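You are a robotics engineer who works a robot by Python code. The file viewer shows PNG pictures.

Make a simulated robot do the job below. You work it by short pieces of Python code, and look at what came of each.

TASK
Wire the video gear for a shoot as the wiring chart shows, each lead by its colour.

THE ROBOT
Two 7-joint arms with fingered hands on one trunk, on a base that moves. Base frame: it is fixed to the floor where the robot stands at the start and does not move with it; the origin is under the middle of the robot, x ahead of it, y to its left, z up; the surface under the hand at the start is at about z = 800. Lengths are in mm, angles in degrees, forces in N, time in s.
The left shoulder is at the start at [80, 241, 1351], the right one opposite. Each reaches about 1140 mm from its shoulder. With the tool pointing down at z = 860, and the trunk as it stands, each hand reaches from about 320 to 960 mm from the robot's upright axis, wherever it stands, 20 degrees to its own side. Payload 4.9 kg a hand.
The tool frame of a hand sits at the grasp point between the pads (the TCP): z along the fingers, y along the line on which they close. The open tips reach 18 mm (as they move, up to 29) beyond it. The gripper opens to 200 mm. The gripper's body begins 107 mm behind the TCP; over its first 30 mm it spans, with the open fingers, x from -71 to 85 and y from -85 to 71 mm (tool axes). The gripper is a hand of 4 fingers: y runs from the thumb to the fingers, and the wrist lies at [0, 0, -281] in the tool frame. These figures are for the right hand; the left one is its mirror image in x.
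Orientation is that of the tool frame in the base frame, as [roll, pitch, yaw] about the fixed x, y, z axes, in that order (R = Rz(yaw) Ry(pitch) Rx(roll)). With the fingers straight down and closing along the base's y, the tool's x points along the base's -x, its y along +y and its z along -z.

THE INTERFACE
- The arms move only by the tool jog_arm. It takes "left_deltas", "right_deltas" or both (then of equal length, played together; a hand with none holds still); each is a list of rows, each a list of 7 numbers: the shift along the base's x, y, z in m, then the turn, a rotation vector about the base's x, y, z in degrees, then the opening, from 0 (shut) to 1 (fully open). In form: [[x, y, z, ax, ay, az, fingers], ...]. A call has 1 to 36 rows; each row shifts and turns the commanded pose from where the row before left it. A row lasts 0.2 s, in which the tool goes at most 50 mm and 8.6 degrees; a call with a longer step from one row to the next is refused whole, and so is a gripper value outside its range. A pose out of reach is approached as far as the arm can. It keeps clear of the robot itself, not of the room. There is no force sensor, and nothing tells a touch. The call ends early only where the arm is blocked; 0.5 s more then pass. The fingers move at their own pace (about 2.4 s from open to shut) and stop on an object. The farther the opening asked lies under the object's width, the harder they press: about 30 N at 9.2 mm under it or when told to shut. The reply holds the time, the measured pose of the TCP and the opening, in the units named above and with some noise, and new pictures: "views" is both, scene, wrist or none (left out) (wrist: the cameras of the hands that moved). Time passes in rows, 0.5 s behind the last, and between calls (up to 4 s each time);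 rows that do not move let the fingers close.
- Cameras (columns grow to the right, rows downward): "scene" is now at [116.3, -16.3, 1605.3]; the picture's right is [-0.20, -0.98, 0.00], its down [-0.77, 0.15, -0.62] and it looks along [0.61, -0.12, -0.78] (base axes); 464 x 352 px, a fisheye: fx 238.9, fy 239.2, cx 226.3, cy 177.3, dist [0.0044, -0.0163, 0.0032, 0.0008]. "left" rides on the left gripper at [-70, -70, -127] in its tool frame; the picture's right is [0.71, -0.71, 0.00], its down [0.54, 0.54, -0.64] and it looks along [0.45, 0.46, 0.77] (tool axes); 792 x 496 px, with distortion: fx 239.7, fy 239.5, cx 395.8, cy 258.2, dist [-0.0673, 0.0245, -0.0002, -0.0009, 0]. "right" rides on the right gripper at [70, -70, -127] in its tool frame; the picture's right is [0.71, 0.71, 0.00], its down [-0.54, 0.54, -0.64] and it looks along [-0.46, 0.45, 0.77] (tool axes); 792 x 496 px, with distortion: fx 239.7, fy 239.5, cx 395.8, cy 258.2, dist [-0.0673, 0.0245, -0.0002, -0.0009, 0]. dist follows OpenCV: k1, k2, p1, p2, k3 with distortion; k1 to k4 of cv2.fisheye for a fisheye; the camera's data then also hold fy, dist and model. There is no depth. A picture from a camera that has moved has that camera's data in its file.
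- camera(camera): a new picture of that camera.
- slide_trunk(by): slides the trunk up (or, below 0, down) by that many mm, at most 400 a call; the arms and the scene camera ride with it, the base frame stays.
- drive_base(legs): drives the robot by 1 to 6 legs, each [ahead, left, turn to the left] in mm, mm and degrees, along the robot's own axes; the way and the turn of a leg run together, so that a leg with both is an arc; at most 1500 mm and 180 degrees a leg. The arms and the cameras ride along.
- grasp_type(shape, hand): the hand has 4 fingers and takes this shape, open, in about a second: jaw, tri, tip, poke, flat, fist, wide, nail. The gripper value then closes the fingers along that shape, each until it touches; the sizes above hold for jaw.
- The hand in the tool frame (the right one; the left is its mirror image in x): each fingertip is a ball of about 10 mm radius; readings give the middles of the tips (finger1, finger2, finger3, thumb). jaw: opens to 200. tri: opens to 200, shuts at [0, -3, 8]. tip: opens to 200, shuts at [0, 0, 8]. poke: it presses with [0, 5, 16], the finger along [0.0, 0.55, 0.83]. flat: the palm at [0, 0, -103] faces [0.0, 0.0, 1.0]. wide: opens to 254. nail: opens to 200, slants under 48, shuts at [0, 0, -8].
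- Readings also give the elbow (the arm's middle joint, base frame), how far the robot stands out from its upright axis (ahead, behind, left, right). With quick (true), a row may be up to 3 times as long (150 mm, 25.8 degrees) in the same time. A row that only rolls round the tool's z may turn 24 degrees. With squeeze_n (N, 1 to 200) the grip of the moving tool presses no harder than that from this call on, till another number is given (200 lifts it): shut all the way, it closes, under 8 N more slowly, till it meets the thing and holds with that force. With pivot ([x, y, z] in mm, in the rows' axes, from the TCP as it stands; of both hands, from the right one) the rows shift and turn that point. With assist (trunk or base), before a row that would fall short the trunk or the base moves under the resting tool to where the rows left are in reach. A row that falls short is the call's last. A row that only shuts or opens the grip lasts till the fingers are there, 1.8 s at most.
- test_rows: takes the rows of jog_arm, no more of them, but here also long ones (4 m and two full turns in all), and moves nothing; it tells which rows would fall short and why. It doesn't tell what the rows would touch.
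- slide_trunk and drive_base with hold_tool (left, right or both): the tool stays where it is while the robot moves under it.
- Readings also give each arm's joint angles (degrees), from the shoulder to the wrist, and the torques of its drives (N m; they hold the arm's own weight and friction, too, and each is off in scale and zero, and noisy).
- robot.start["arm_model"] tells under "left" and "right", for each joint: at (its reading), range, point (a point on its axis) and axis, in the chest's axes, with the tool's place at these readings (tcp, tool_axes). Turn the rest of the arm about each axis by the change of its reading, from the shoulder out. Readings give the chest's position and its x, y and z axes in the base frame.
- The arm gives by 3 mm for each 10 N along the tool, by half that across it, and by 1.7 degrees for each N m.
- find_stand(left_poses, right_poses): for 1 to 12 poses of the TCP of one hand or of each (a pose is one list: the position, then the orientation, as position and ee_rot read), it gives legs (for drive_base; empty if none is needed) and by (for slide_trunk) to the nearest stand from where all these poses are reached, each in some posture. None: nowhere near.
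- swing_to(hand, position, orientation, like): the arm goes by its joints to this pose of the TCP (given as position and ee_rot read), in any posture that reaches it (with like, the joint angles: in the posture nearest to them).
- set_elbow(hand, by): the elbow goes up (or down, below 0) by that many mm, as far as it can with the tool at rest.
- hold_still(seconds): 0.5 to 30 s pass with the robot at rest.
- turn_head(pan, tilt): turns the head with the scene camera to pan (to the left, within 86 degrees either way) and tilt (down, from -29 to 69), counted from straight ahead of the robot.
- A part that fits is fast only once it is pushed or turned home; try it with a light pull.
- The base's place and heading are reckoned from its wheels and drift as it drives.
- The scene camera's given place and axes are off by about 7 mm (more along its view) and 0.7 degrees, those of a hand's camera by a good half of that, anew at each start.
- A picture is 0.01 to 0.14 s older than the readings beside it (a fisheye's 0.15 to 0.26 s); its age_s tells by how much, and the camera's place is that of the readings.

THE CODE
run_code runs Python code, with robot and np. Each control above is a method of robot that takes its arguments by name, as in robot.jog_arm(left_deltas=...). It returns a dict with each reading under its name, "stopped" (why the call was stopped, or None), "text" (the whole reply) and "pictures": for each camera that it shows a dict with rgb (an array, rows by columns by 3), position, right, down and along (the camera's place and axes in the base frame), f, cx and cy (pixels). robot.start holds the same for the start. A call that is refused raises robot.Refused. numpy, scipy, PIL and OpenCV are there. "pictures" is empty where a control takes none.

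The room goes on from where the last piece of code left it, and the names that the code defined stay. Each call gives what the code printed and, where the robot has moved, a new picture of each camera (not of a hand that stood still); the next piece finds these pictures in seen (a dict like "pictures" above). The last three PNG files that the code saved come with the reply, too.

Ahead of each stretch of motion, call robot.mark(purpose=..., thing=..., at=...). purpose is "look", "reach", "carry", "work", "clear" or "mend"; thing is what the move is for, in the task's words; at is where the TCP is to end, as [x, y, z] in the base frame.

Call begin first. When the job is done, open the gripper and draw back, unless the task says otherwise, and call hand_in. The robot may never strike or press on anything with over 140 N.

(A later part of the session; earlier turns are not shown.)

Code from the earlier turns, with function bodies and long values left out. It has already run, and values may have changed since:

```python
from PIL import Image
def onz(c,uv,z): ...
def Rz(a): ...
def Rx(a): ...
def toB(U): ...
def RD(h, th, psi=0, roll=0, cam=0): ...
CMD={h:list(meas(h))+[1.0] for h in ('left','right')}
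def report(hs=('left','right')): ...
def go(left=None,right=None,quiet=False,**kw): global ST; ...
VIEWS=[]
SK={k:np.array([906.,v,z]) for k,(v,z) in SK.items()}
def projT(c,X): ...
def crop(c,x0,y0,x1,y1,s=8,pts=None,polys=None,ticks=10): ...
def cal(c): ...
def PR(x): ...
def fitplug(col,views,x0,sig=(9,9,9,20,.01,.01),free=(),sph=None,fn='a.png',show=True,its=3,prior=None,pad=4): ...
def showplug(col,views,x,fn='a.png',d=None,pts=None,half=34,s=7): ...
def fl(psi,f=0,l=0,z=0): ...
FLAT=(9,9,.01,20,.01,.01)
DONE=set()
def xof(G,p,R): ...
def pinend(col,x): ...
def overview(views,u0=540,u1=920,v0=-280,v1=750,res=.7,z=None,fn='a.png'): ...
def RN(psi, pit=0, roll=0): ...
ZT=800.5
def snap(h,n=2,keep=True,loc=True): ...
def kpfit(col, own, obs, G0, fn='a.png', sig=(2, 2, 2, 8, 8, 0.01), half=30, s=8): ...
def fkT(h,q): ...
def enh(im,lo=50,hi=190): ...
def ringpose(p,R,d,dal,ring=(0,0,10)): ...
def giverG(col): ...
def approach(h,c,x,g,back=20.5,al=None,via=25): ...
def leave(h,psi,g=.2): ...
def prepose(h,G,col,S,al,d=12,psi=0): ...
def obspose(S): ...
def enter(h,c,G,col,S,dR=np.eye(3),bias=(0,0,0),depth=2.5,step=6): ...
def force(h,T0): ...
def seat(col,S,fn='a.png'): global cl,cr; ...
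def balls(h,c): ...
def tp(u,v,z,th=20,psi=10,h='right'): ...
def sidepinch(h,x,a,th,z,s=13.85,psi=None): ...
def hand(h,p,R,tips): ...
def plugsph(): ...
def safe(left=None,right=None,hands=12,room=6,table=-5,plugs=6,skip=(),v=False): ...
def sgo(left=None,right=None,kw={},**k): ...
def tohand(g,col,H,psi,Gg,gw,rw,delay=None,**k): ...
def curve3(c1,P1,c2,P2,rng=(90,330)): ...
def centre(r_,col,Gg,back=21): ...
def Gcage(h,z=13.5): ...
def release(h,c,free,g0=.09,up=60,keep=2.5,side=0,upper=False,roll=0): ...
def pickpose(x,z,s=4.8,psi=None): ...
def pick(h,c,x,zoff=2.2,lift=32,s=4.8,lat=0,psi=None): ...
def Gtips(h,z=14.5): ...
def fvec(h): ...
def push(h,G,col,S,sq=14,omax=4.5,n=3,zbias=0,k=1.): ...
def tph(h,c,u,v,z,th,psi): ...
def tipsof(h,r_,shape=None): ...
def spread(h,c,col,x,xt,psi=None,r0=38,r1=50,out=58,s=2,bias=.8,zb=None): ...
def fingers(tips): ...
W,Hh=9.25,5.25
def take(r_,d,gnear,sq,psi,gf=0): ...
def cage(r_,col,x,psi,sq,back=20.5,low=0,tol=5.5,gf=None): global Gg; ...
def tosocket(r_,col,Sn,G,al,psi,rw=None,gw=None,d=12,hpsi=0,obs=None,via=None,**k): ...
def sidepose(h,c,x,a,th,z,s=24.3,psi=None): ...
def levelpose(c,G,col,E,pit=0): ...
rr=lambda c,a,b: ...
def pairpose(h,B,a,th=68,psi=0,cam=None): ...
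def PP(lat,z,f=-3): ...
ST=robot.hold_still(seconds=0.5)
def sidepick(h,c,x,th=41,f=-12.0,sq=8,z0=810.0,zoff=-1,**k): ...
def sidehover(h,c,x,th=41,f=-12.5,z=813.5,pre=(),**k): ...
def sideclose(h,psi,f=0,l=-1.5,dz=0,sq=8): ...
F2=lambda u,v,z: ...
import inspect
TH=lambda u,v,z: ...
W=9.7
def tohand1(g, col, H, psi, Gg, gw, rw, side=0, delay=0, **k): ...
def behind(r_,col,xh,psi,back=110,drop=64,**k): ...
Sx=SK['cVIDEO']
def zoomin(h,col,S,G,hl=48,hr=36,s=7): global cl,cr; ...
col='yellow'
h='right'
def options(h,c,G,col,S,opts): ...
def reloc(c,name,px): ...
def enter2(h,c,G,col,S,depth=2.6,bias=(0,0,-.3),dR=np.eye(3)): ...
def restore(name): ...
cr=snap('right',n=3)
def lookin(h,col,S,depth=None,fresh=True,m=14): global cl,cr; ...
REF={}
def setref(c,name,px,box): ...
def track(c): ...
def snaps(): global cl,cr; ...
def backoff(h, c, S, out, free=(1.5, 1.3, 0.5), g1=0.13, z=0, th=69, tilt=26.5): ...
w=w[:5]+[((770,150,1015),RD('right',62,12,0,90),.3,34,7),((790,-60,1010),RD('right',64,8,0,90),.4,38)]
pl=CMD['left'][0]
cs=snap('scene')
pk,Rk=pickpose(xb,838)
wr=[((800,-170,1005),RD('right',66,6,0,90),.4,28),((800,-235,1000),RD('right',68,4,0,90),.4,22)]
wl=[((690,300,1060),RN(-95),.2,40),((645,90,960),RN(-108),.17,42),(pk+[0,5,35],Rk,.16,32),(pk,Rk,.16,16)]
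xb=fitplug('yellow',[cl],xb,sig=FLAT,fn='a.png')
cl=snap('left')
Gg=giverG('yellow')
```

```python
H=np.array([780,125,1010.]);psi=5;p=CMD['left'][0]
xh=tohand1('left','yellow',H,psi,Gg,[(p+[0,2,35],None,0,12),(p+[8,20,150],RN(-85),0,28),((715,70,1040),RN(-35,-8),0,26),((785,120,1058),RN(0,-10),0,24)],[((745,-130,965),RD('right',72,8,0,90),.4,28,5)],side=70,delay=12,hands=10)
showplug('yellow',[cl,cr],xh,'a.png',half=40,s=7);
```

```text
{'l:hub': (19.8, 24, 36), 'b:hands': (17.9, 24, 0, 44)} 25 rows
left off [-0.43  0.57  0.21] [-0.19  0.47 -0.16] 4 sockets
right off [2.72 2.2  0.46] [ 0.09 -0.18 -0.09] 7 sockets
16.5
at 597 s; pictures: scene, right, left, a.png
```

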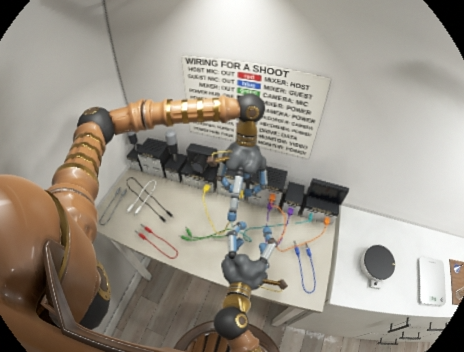

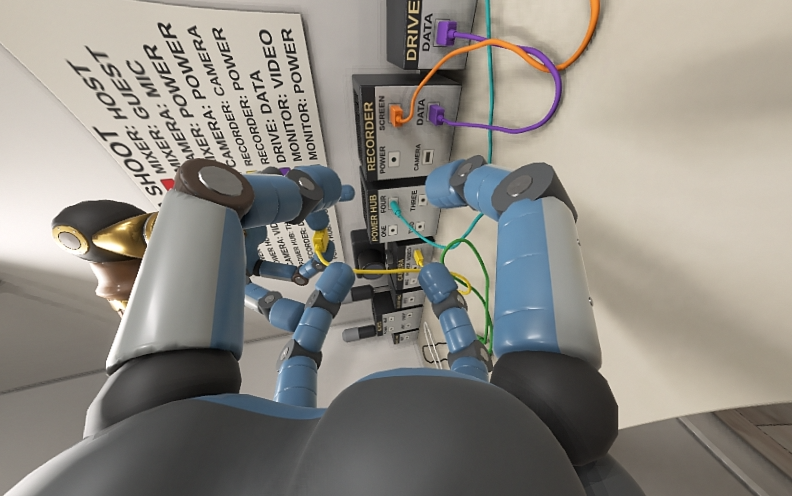

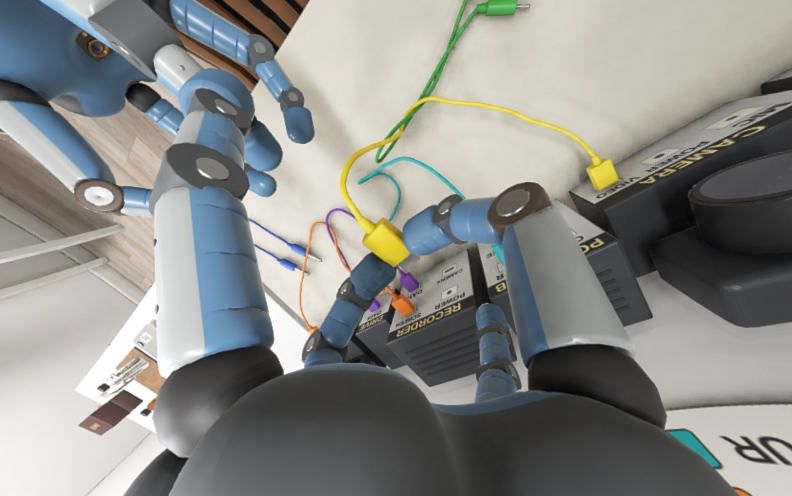

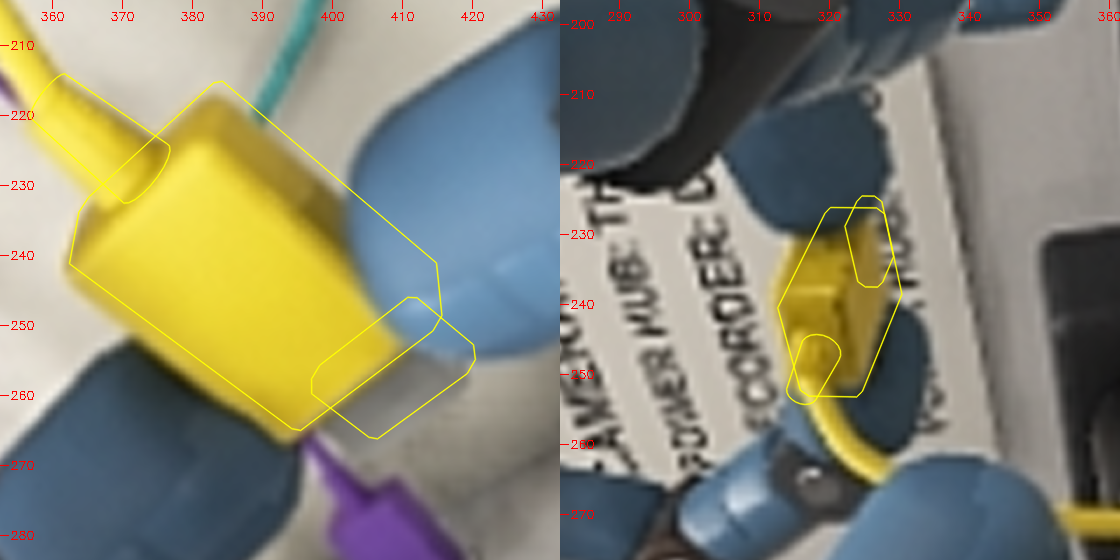

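```python
Y=curve3(cr,[(318,253),(328,264),(356,271),(385,271),(415,270)],cl,[(360,218),(347,195),(343,178),(352,158),(372,146),(395,135),(410,118)])
print(np.c_[(Y[:,:3]-xh[:3])@Rz(psi),Y[:,3]].round(1))
Image.fromarray(np.hstack([crop(cal(cl),330,60,510,240,4,ticks=20),crop(cal(cr),380,180,560,360,4,ticks=20)])).save('a.png')
```

```text
[[-25.9  -0.4   4.4   0.2]
 [-44.    2.3  -5.5   0.2]
 [-56.2   7.4 -33.2   0.3]
 [-57.3  13.3 -64.    0.2]
 [-56.8  19.9 -98.6   0.2]]
at 597 s; pictures: a.png
```

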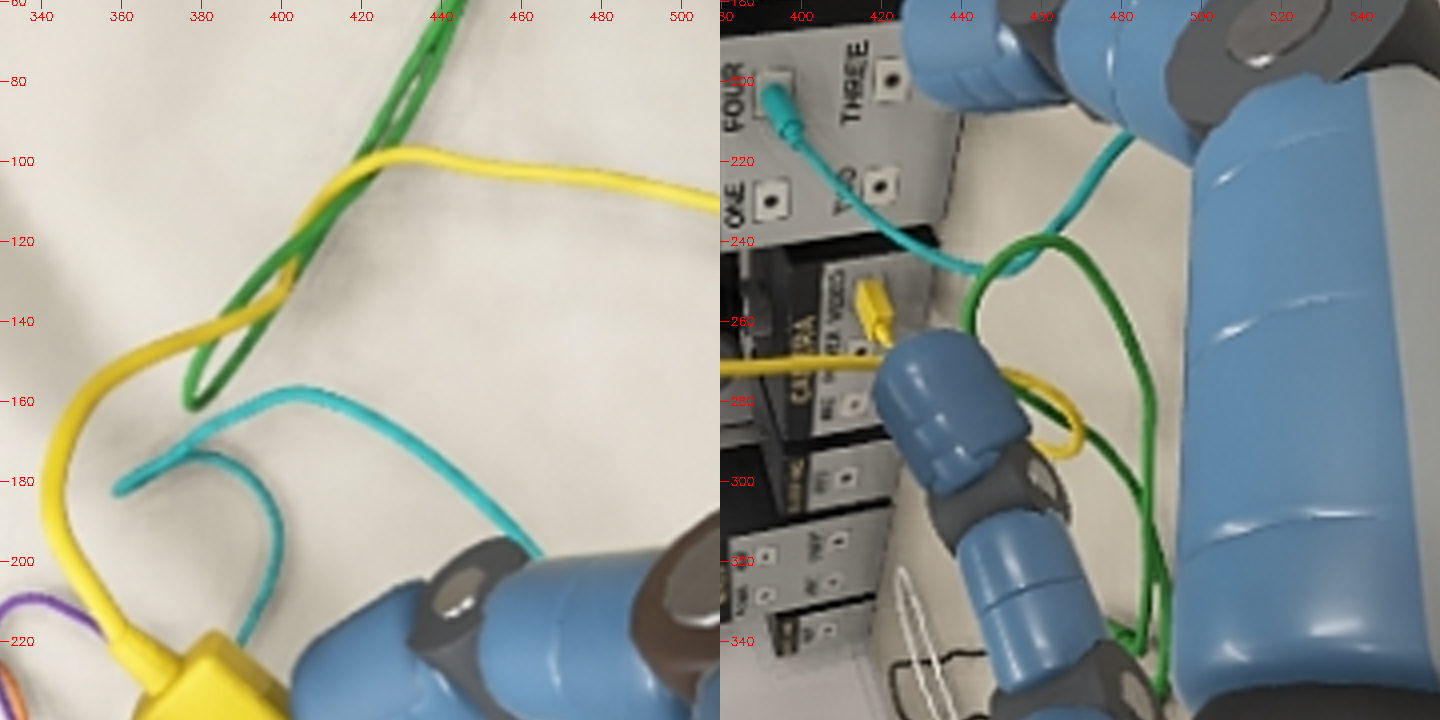

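```python
print(curve3(cr,[(441,260),(447,245),(460,239),(475,250),(484,268),(487,290)],cl,[(405,118),(390,135),(380,150),(377,161),(385,155),(397,135),(412,115),(425,97)]).round(1))
print(curve3(cr,[(400,216),(412,230),(425,241),(438,246),(452,247),(465,235),(481,214)],cl,[(490,235),(465,198),(445,178),(425,163),(405,157),(390,162),(375,173),(359,183)]).round(1))
print(curve3(cl,[(359,183),(380,173),(395,181),(399,197),(390,220)],[v for v in VIEWS if v['h']=='left'][-5],[(505,233),(497,245),(499,255),(505,245)]).round(1) if 0 else [onz(cal(cl),p_,804) for p_ in [(359,183),(380,173),(395,181),(399,197),(390,220)]] if 0 else '')
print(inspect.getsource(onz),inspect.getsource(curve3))
```

```text
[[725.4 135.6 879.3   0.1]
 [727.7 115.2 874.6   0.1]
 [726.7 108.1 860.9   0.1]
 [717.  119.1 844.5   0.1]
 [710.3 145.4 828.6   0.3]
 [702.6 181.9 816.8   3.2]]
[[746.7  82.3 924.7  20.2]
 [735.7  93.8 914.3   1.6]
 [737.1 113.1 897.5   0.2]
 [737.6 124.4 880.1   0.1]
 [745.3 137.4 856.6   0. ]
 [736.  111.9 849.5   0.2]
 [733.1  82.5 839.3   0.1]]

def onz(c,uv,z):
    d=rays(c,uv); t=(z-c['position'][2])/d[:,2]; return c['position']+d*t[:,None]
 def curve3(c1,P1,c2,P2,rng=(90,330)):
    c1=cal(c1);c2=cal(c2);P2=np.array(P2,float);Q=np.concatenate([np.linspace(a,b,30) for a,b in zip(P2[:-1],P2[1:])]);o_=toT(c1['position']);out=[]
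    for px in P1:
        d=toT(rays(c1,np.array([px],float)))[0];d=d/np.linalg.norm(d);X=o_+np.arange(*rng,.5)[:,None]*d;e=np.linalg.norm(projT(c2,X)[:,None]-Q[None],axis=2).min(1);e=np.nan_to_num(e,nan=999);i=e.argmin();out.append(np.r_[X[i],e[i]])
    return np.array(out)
at 597 s; pictures: none, as the robot has not moved
```

```python
xh=behind('right','yellow',xh,psi,back=100,drop=60)
```

```text
{'b:hands': (11.6, 0, 0, 41)} 8 rows
left off [-0.27  0.69  0.26] [-0.18  0.46 -0.13] 4 sockets
right off [ 2.06  0.16 -0.32] [-0.05 -0.    0.09] 3 sockets
plug [ 779.59  125.   1011.29    4.5    -8.98    0.31] in giver [-9.53  0.72 -3.86] 15.3
at 601 s; pictures: scene, right, a.png
```

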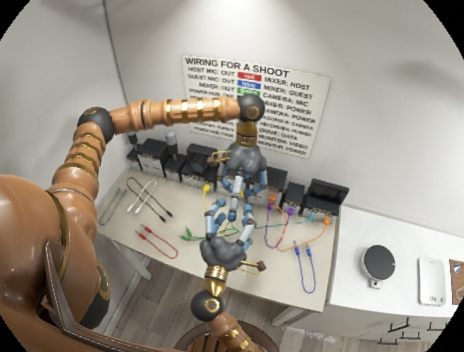

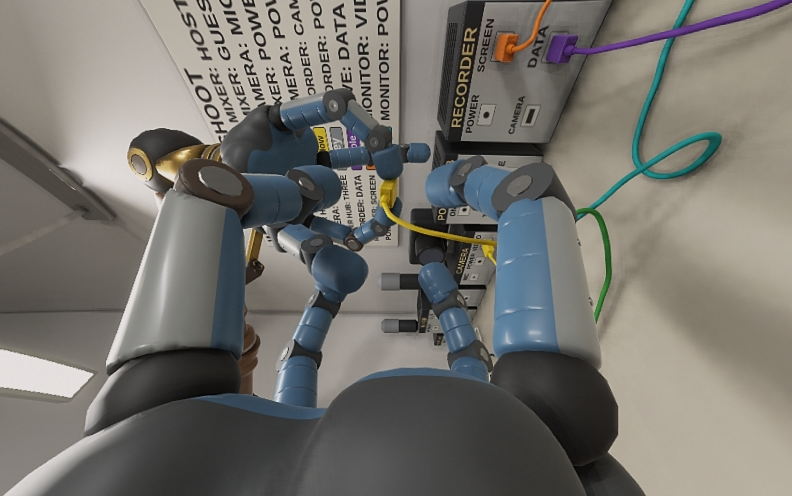

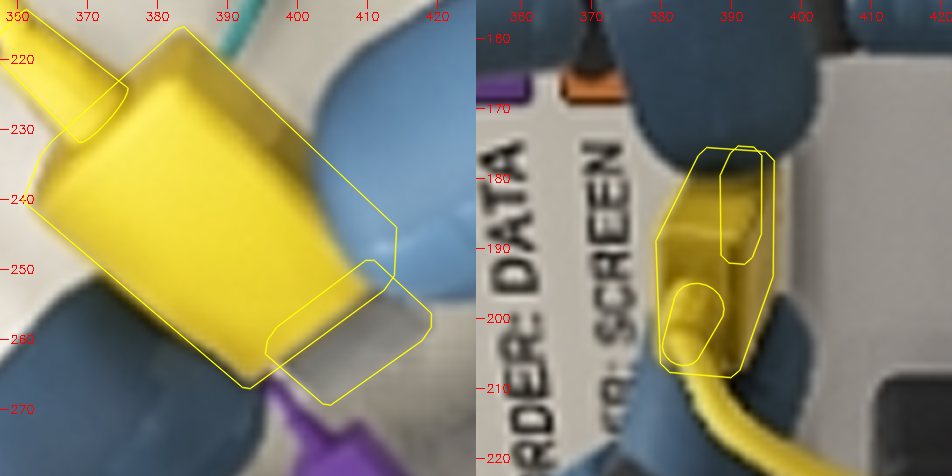

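```python
cage('right','yellow',xh+[0,0,.8,0,2,0],psi,6,back=22.5,gf=0)
C=snaps();showplug('yellow',[cl,cr],xof(Gg,*cl['tcp']),fn='b.png',half=50,s=6);
```

```text
{'b:hands': (8.4, 4, 56, 18)} 5 rows
left off [-0.59  0.74  0.4 ] [-0.19  0.41 -0.13] 4 sockets
right off [2.39 0.3  0.17] [-0.06 -0.02  0.07] 4 sockets
ring error [0.3  0.23 0.84] [[23.9, 1.1, 6.5], [0.4, 25.3, 6.6], [-26.1, 0.3, 6.2], [0.7, -25.8, 7.2]]
cage [[19.3, -1.0, 8.5], [0.7, 18.9, 7.6], [-17.9, -1.4, 8.0], [0.5, -17.9, 8.5]]
[19.3 18.9 18.  17.9] 17.0
left off [-0.25  0.77  0.5 ] [-0.17  0.41 -0.12] 4 sockets
right off [3.43 0.89 0.36] [-0.06  0.02  0.07] 3 sockets
at 606 s; pictures: scene, right, a.png, b.png
```

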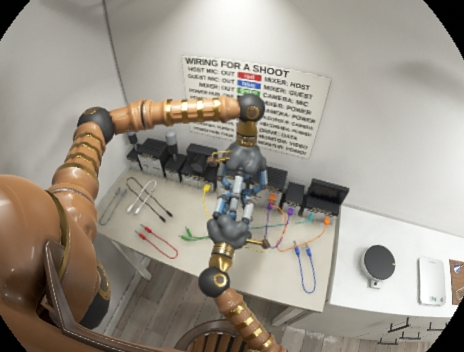

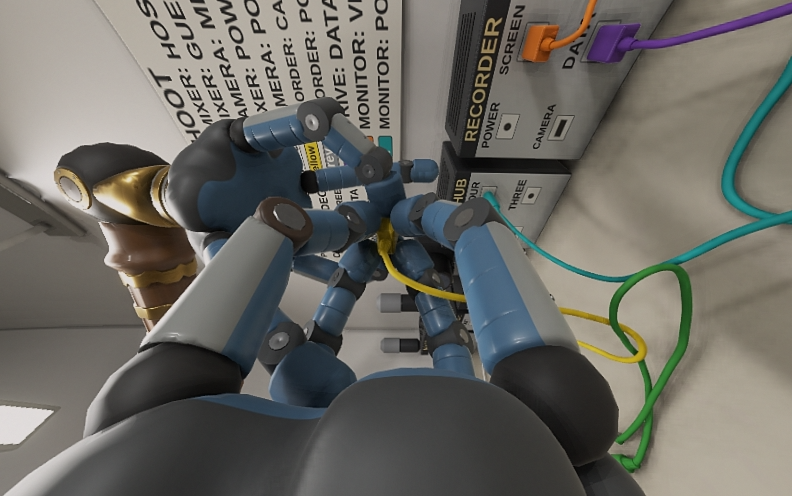

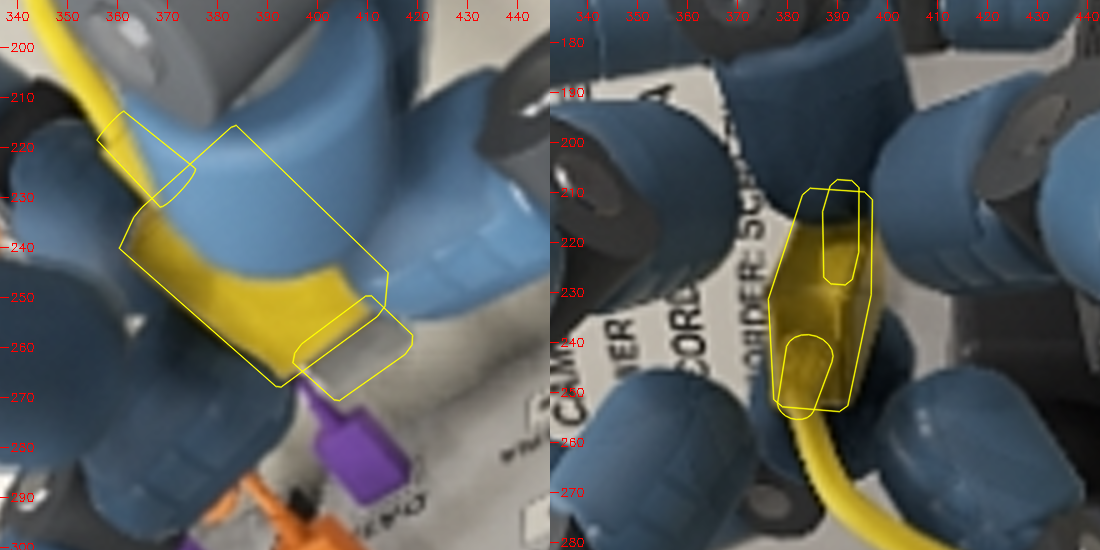

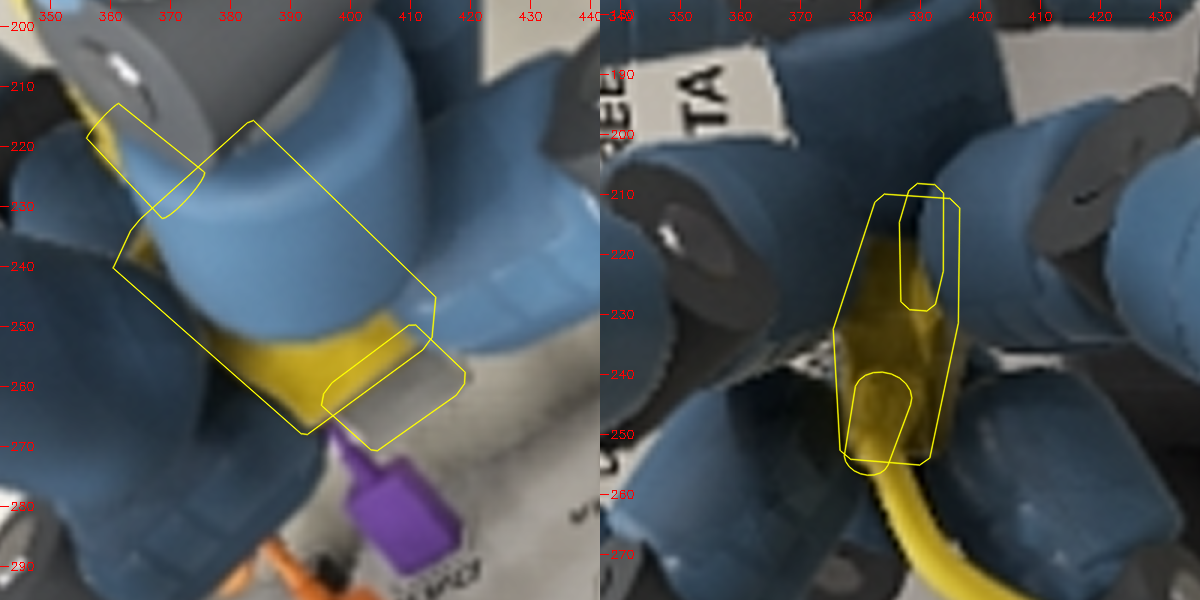

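```python
Gc=Gtips('right',16);S=Sx=SK['rCAMERA'];pe,Re_=prepose('right',Gc,'yellow',Sx,14,10)
pL,RL=obspose(Sx);p0=CMD['left'][0]+fl(psi,38,0,55)
rw=[(None,None,None)]*6+[((778,98,985),RD('right',86,3,0,90),None,18,4),((805,86,915),RD('right',76,0,0,90),None,22,5)]
gw=[(p0+[-10,20,22],RN(0,-10),None,22),((785,240,1090),RN(-35,0),None,28),((765,305,1035),RN(-90,0),None,28),(pL+[0,15,50],RN(-118,0,4),None,30),(pL,RL,None,18)]
REF.clear();x=tosocket('right','yellow','rCAMERA',Gc,14,psi,rw=rw,gw=gw,d=10,via=[-24,-2,14]);T0=np.array(ST['right_joint torques'])
```

```text
cage [[19.3, -1.0, 8.5], [0.2, 19.4, 8.1], [-17.0, -1.7, 6.6], [0.1, -17.0, 7.5]]
{'r:table': (1.4, 18, 30)} 21 rows
left pos [755.64 292.7  901.6 ] err [-3.38 -0.37  0.44] rot [ 0.36 -0.01 -0.29] gap 39.5 q [  73.1   78.2 -107.6  126.2   65.7  -77.5 -158.2] el [ 463.28  622.69 1247.7 ]
right pos [860.51  89.63 851.2 ] err [3.01 0.42 2.06] rot [-0.07  0.23  0.09] gap 15.9 q [ -8.    0.3 -42.9  98.1 -66.  -54.9 -66. ] el [ 322.86 -232.38  902.  ]
left off [-3.44  2.22  3.97] [ 0.13 -0.08 -0.21] 2 sockets
right off [3.13 0.34 0.52] [-0.01  0.22  0.04] 2 sockets
plug [875.93  89.41 844.91   0.04 -14.22  -0.01] pin-socket [-6.91  0.36  0.38]
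[[18.5, 0.8, 7.6], [-0.5, 18.7, 7.7], [-17.0, -1.7, 6.6], [0.1, -17.0, 7.5]] [0.6, 18.55, 0.94, 16.42, -2.35, 0.87, -0.44]
at 612 s; pictures: scene, right, left, a.png
```

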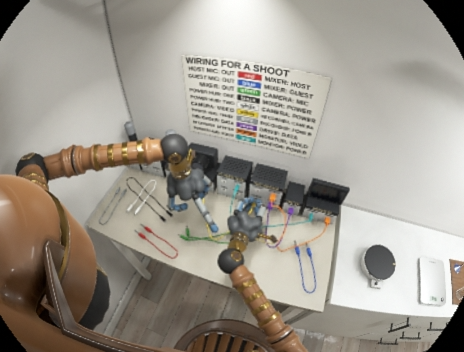

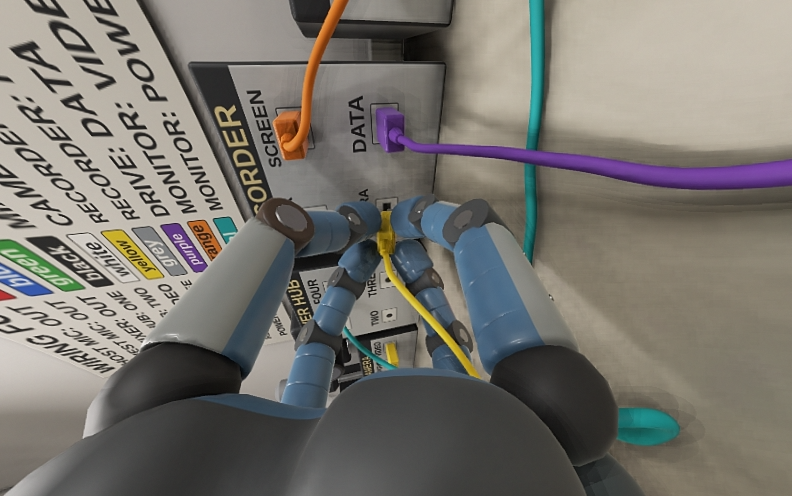

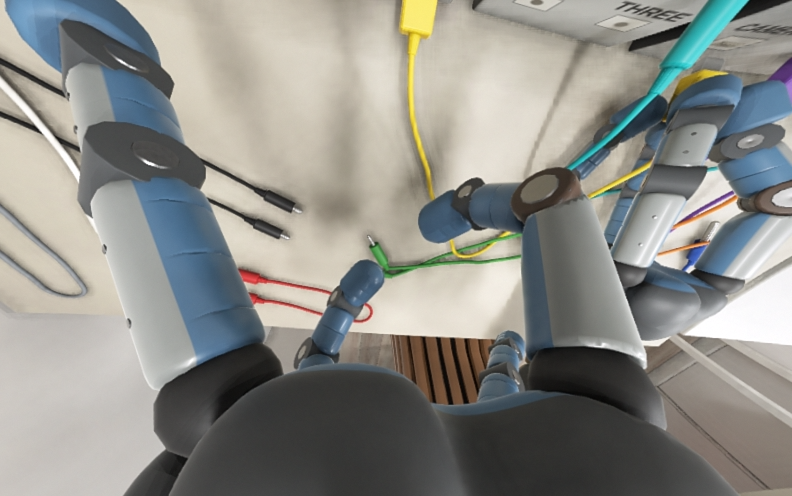

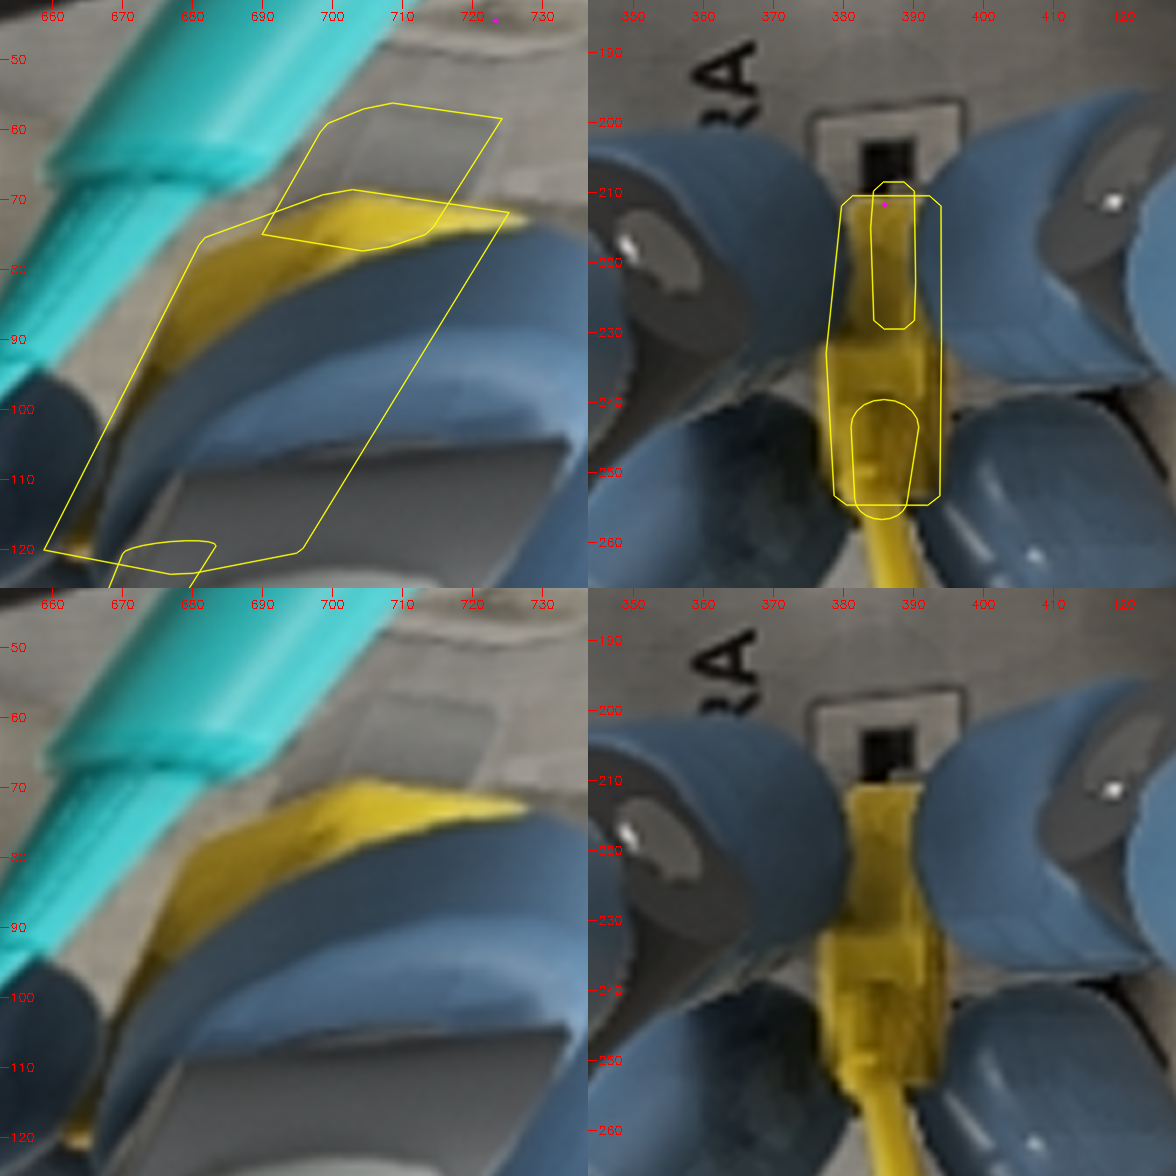

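```python
print(cl['ob'],cr['ob'])
x1,G1=kpfit(col,cr,[(cl,(0,W,-Hh),(679.5,77.5),.9),(cl,(0,W,Hh),(704,68.7),.9),(cl,(0,-W,Hh),(729,72.3),1.2),(cl,(-27.7,W,-Hh),(661,120.7),1.2),(cl,(6.7,7,2.25),(706,56.5),1),(cl,(6.7,-7,2.25),(724.5,59.3),1),(cr,(-27.7,-W,Hh),(376.7,231.3),.7),(cr,(-27.7,-W,-Hh),(391.5,231),.7),(cr,(-27.7,W,-Hh),(390,253.7),1),(cr,(-27.7,W,Hh),(378,253.5),1),(cr,(0,-W,0),(387,210.7),1),(cr,-38.7,(382,252.5),1)],Gc,sig=(3,3,3,6,6,6),half=40,s=8)
print(pinend(col,x1)-S,'\n',(balls('right',cr)-x1[:3])@PR(x1))
Image.fromarray(enh(crop(cal(cl),680,20,770,85,12,pts=projT(cal(cl),np.array([S+[0,a*8.15,b*3.3] for a in(1,-1) for b in(1,-1)]+[S]))),30,200)).save('b.png')
```

```text
[('THREE', array([620.58,  24.31])), ('rCAMERA', array([723.07,  44.36]))] [('TWO', array([388.96, 315.03])), ('THREE', array([387.39, 279.68]))]
res [ 0.34 -0.45 -0.36 -0.33 -0.27 -0.36 -0.24 -0.21  0.15  0.61  0.    0.44 -0.5  -0.51  0.21 -0.04  0.49  0.32 -0.58  0.18 -0.24 -0.04  0.24  0.12] plug [876.15  89.25 845.89   1.59 -15.8    1.9 ] 
 in hand: centre [ 0.11 -0.32 15.97] axis [ 0.1   3.8  99.93] pin end [ 0.13  0.51 37.8 ] | pin at [897.16  89.83 839.94]
[-6.86  0.77  0.78] 
 [[ -8.3  -12.36 -13.71]
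 [ -7.54  13.74 -13.6 ]
 [ -9.43  11.7   12.51]
 [ -9.1  -11.25  11.86]]
at 612 s; pictures: a.png, b.png
```

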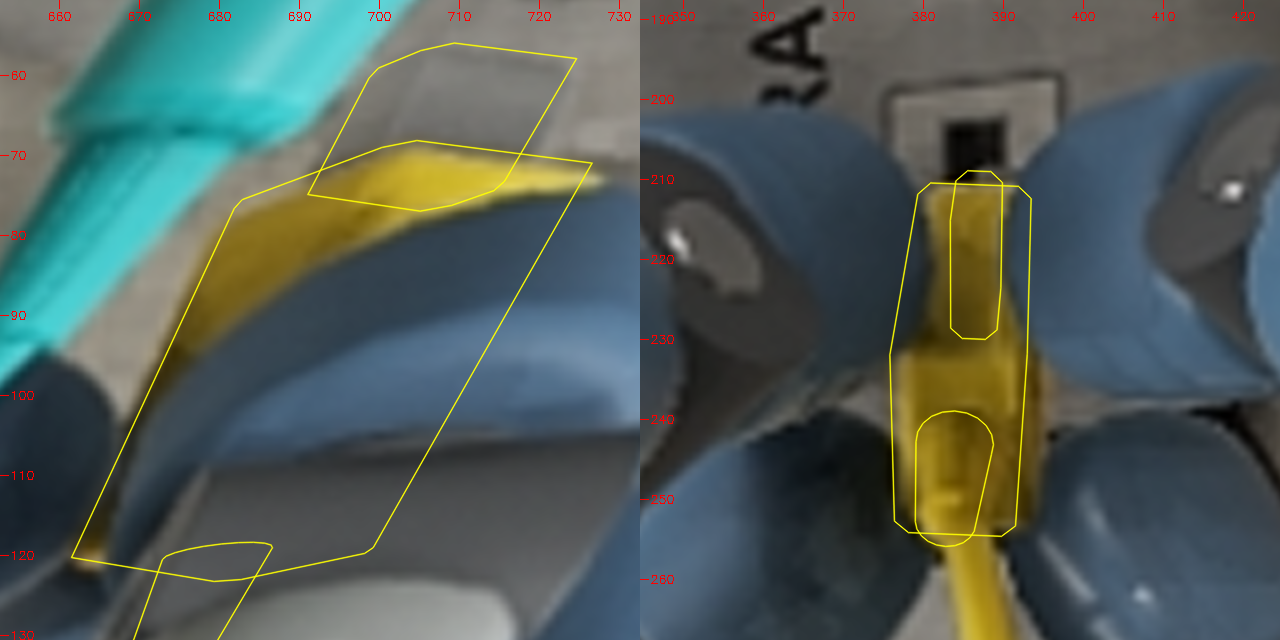

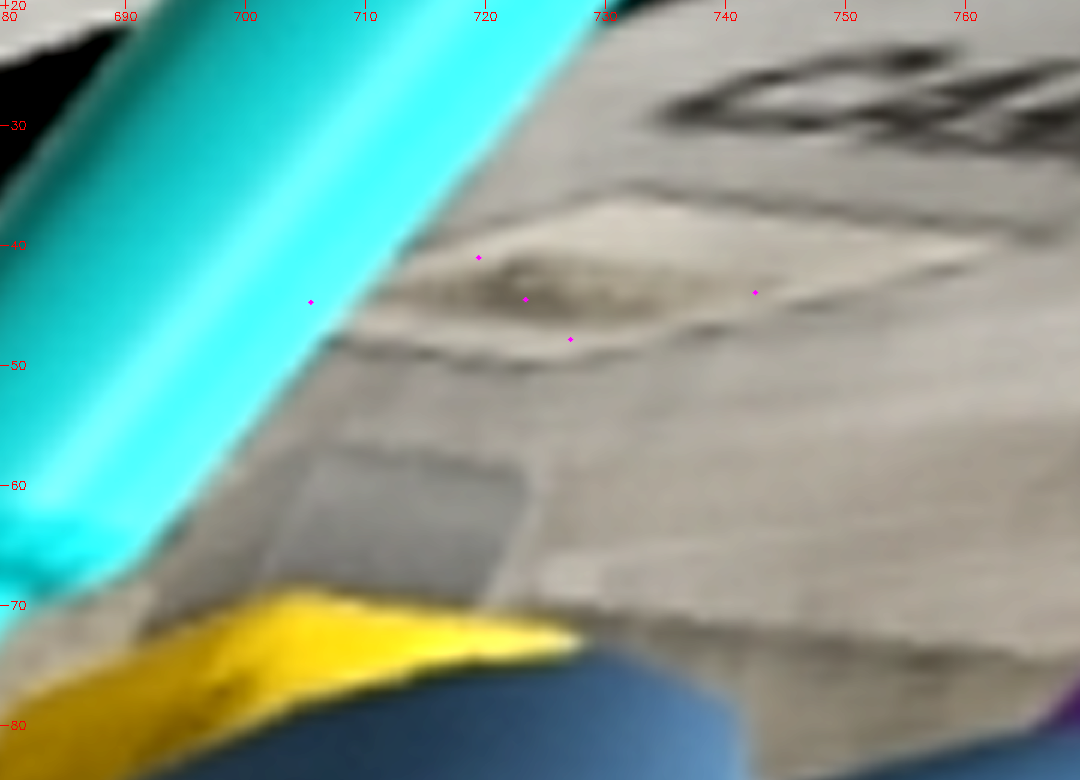

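```python
reloc(cl,'rCAMERA',(726.8,43.5));setref(cl,'rCAMERA',(726.8,43.5),(735,8,788,40));EXCL={'rCAMERA'}
print(projT(cal(cr),np.array([S+[0,-8.15,3.3],S+[0,-8.15,-3.3],S])))
OBS=[(cl,(0,W,-Hh),(679.5,77.5),.9),(cl,(0,W,Hh),(704,68.7),.9),(cl,(0,-W,Hh),(729,72.3),1.2),(cl,(-27.7,W,-Hh),(661,120.7),1.2),(cl,(6.7,7,2.25),(706,56.5),1),(cl,(6.7,-7,2.25),(724.5,59.3),1),(cr,(-27.7,-W,Hh),(376.7,231.3),.7),(cr,(-27.7,-W,-Hh),(391.5,231),.7),(cr,(-27.7,W,-Hh),(390,253.7),1),(cr,(-27.7,W,Hh),(378,253.5),1),(cr,(0,-W,0),(387,210.7),1),(cr,-38.7,(382,252.5),1),(cr,(7,-7,-1),(389.5,209),.8)]
x1,G1=kpfit(col,cr,OBS,Gc,sig=(3,3,3,6,6,6),half=40,s=8)
print(pinend(col,x1)-S);options(h,cr,G1,col,S,[(-1.5,0,0),(-1.5,-1.5,-1),(-1.5,-1.5,-2)])
```

```text
off [-1.97 -0.06  1.07]
[[381.58 203.09]
 [389.77 202.15]
 [385.93 211.76]]
res [ 0.28 -0.25 -0.27 -0.41  0.09 -0.45  0.06 -0.05  0.09  0.63  0.18  0.44 -0.4  -0.44  0.27  0.1   0.63  0.36 -0.41  0.16  0.23 -0.02  0.16  0.17  0.11  0.25] plug [876.32  89.53 845.19   1.26 -17.67   1.24] 
 in hand: centre [ 0.35  0.32 16.31] axis [ 2.81  5.7  99.8 ] pin end [ 0.96  1.57 38.11] | pin at [897.13  89.99 838.56]
[-6.89  0.93 -0.6 ]
(-1.5, 0, 0) table 3.2 30 [880.22  89.14 845.85  -0.27 -17.45   1.24]
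(-1.5, -1.5, -1) table 0.6 30 [880.11  89.31 845.5   -0.72 -16.47  -0.35]
(-1.5, -1.5, -2) table -0.8 30 [880.    89.3  845.13  -0.7  -15.47  -0.36]
at 612 s; pictures: a.png
```

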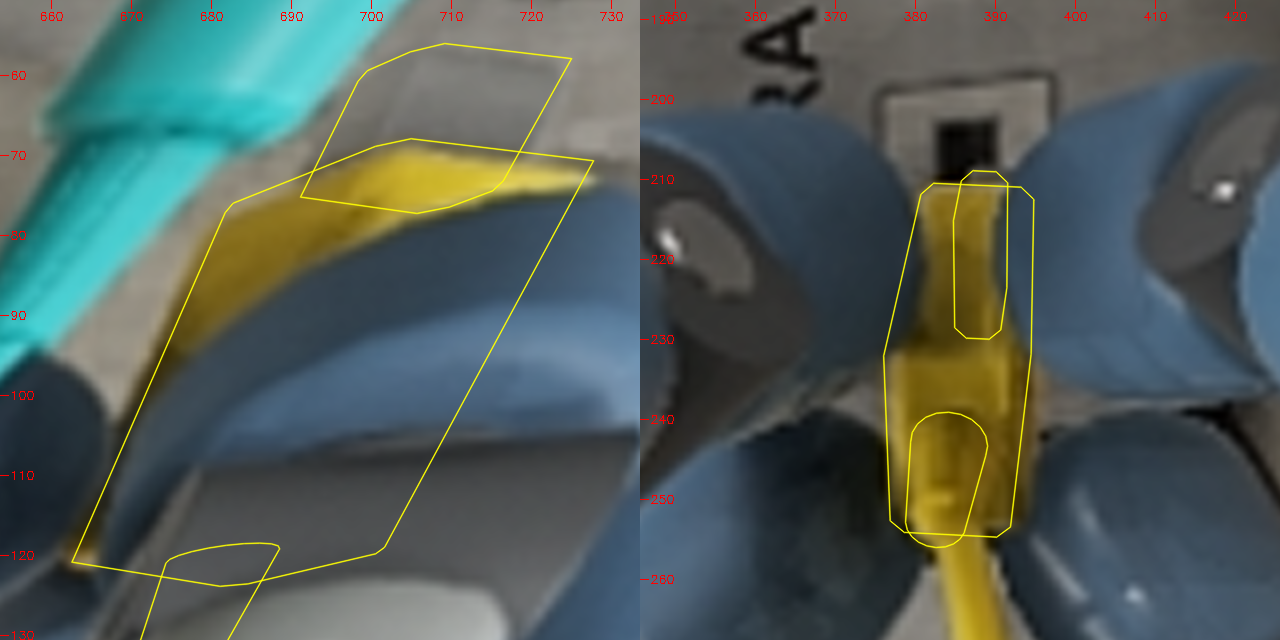

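```python
Gc=G1
robot.mark(purpose='work',thing='yellow plug into CAMERA of the recorder',at=toB(CMD[h][0]+[15,0,-5]).tolist())
enter2(h,cr,Gc,col,S,depth=2.6,bias=(0,0,-.5),dR=Rz(-1)@Rx(-1))
lookin(h,col,S,depth=1);print(pinend(col,xof(Gc,*cr['tcp']))-S)
```

```text
right off [3.55 1.46 0.79] [-0.14  0.07 -0.01] 2 sockets
before entry [-1.15  1.06  0.57]
left off [-2.23 -0.05  1.08] [ 0.26 -0.17 -0.17] 1 sockets
right off [1.89 1.38 1.36] [-0.13  0.01  0.06] 2 sockets
shift [-1.81  1.34] off [-1.96 -0.3   0.98]
force [-3.3  0.2 -0.2] ring [-28.5  -0.3   8.4] r [18.5 18.7 17.1 17. ] tilt 14.0
[ 0.95 -0.43 -0.43]
at 614 s; pictures: scene, right, a.png
```

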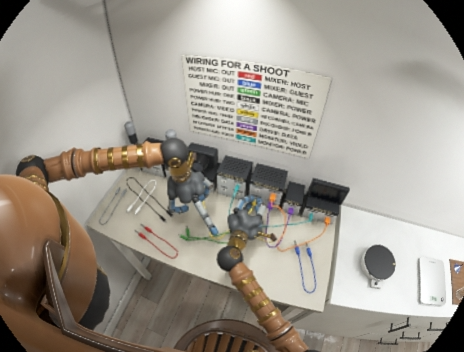

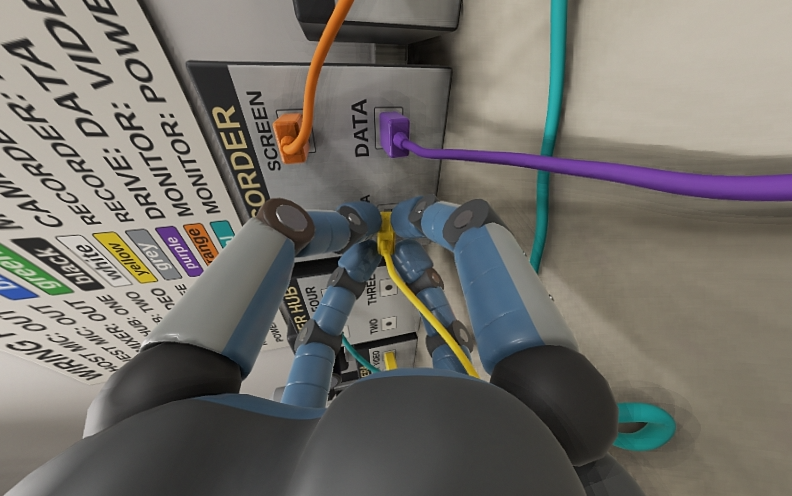

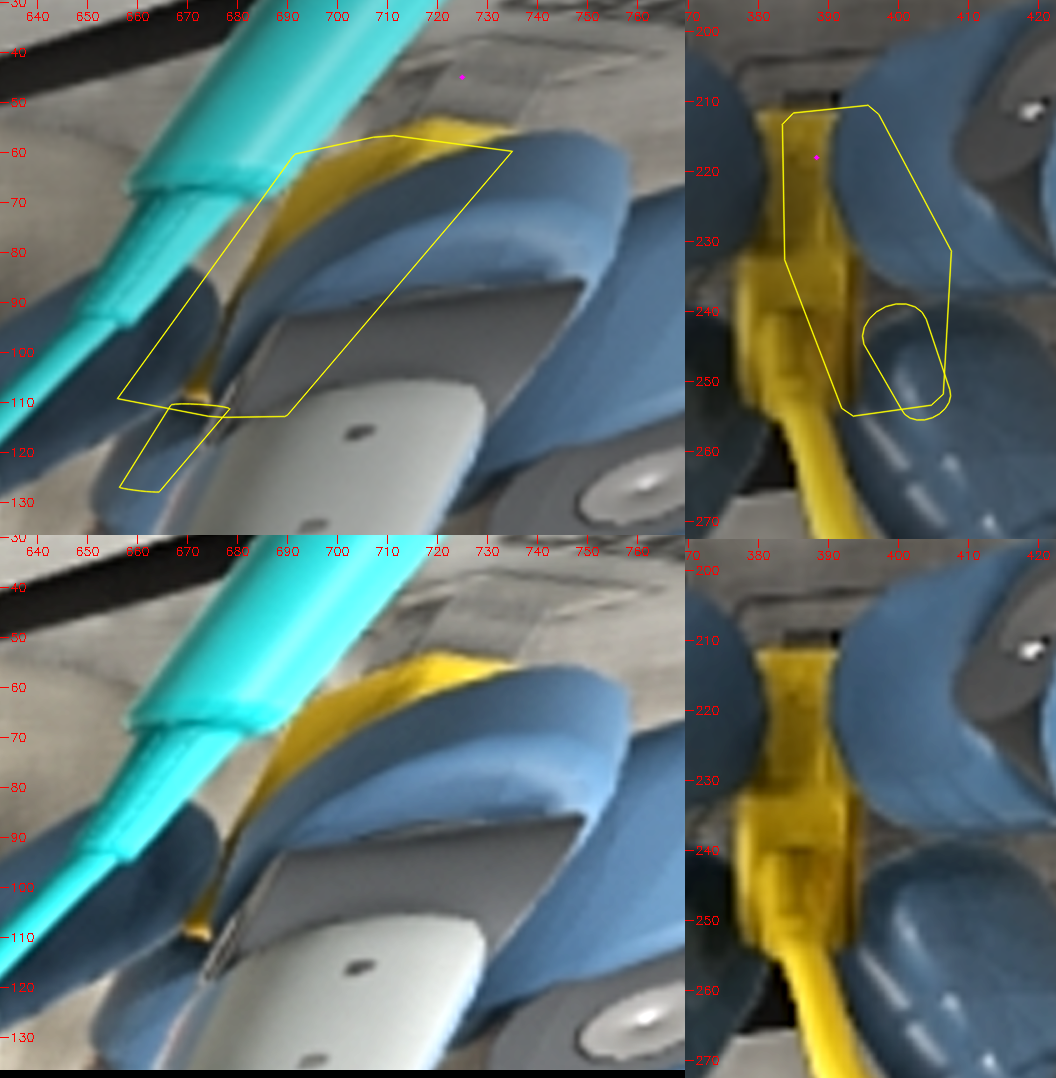

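```python
p,R,g=CMD[h]
go(right=[(p+[1.2,-.4,-.5],R,None,1.3),(*ringpose(p,R,[2.0,-.8,-7.2],5.5),None,1.5,2)],quiet=True)
lookin(h,col,S,depth=1);print(balls(h,cr)-S)
```

```text
left off [-2.19 -0.17  1.11] [ 0.26 -0.17 -0.17] 1 sockets
right off [-0.01  1.16  2.85] [-0.3  -0.26 -0.05] 2 sockets
shift [-2.05  1.32] off [-1.97 -0.33  1.06]
force [-6.9 -1.2  5.8] ring [-28.2  -1.4   2.7] r [19.1 18.7 16.3 16. ] tilt 19.2
[[-32.11 -13.81 -10.52]
 [-31.97  12.11  -9.25]
 [-24.74   8.08  16.31]
 [-24.12 -12.07  14.37]]
at 616 s; pictures: scene, right, a.png
```

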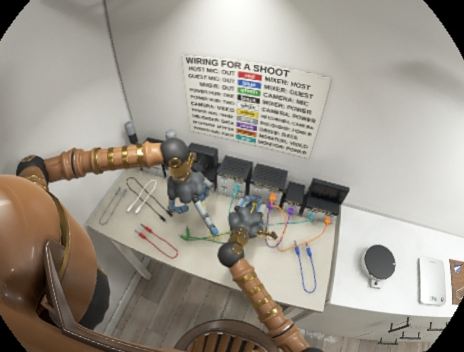

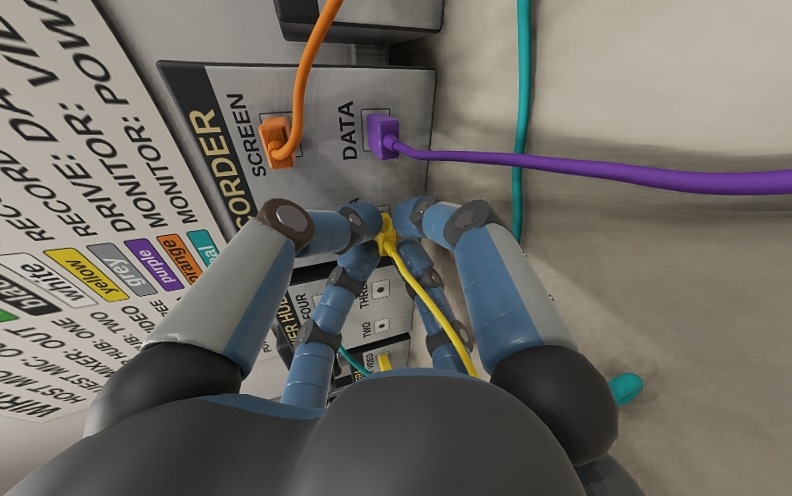

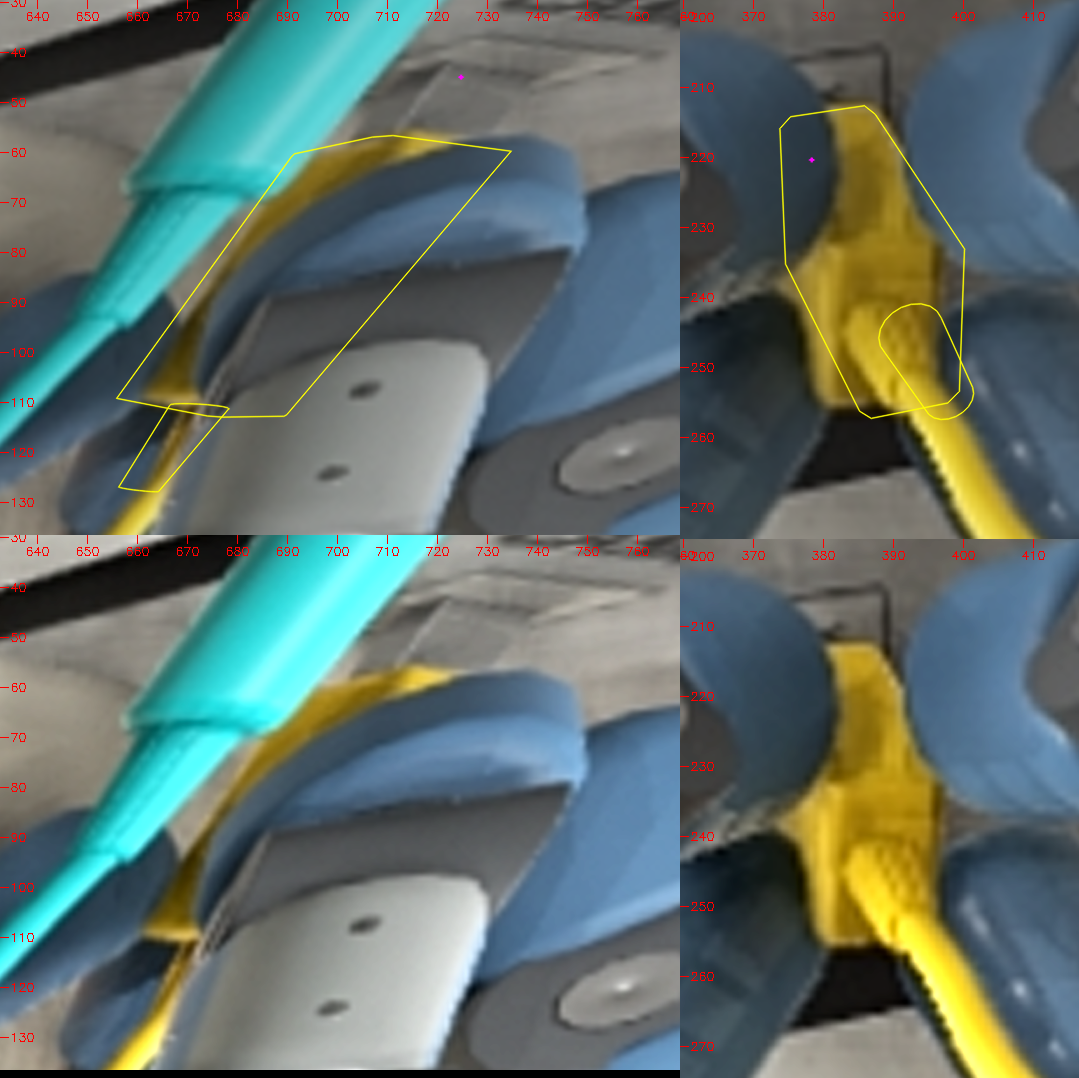

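```python
p,R,g=CMD[h]
go(right=[(*ringpose(p,R,[.3,.9,-3.2],2.6),None,1.5,2)],quiet=True);p,R,g=CMD[h]
go(right=[(p+[2,-.8,.3],R,None,1.8),(p+[6.5,-2.6,1.6],R,None,1.6)],squeeze_n=11,quiet=True)
lookin(h,col,S,depth=4);print(balls(h,cr)-S)
```

```text
left off [-2.79  0.09  1.34] [ 0.25 -0.18 -0.17] 1 sockets
right off [-4.79  3.78  3.75] [-0.17 -0.53  0.64] 2 sockets
shift [-1.44  0.09] off [-2.38  0.07  1.48]
force [-18.4  -2.2  10.1] ring [-26.7  -0.6   1.3] r [19.6 18.7 15.  14.6] tilt 21.6
[[-30.9  -12.42 -11.84]
 [-30.26  12.36 -10.49]
 [-22.87   8.17  14.89]
 [-22.8  -10.41  12.67]]
at 618 s; pictures: scene, right, a.png
```

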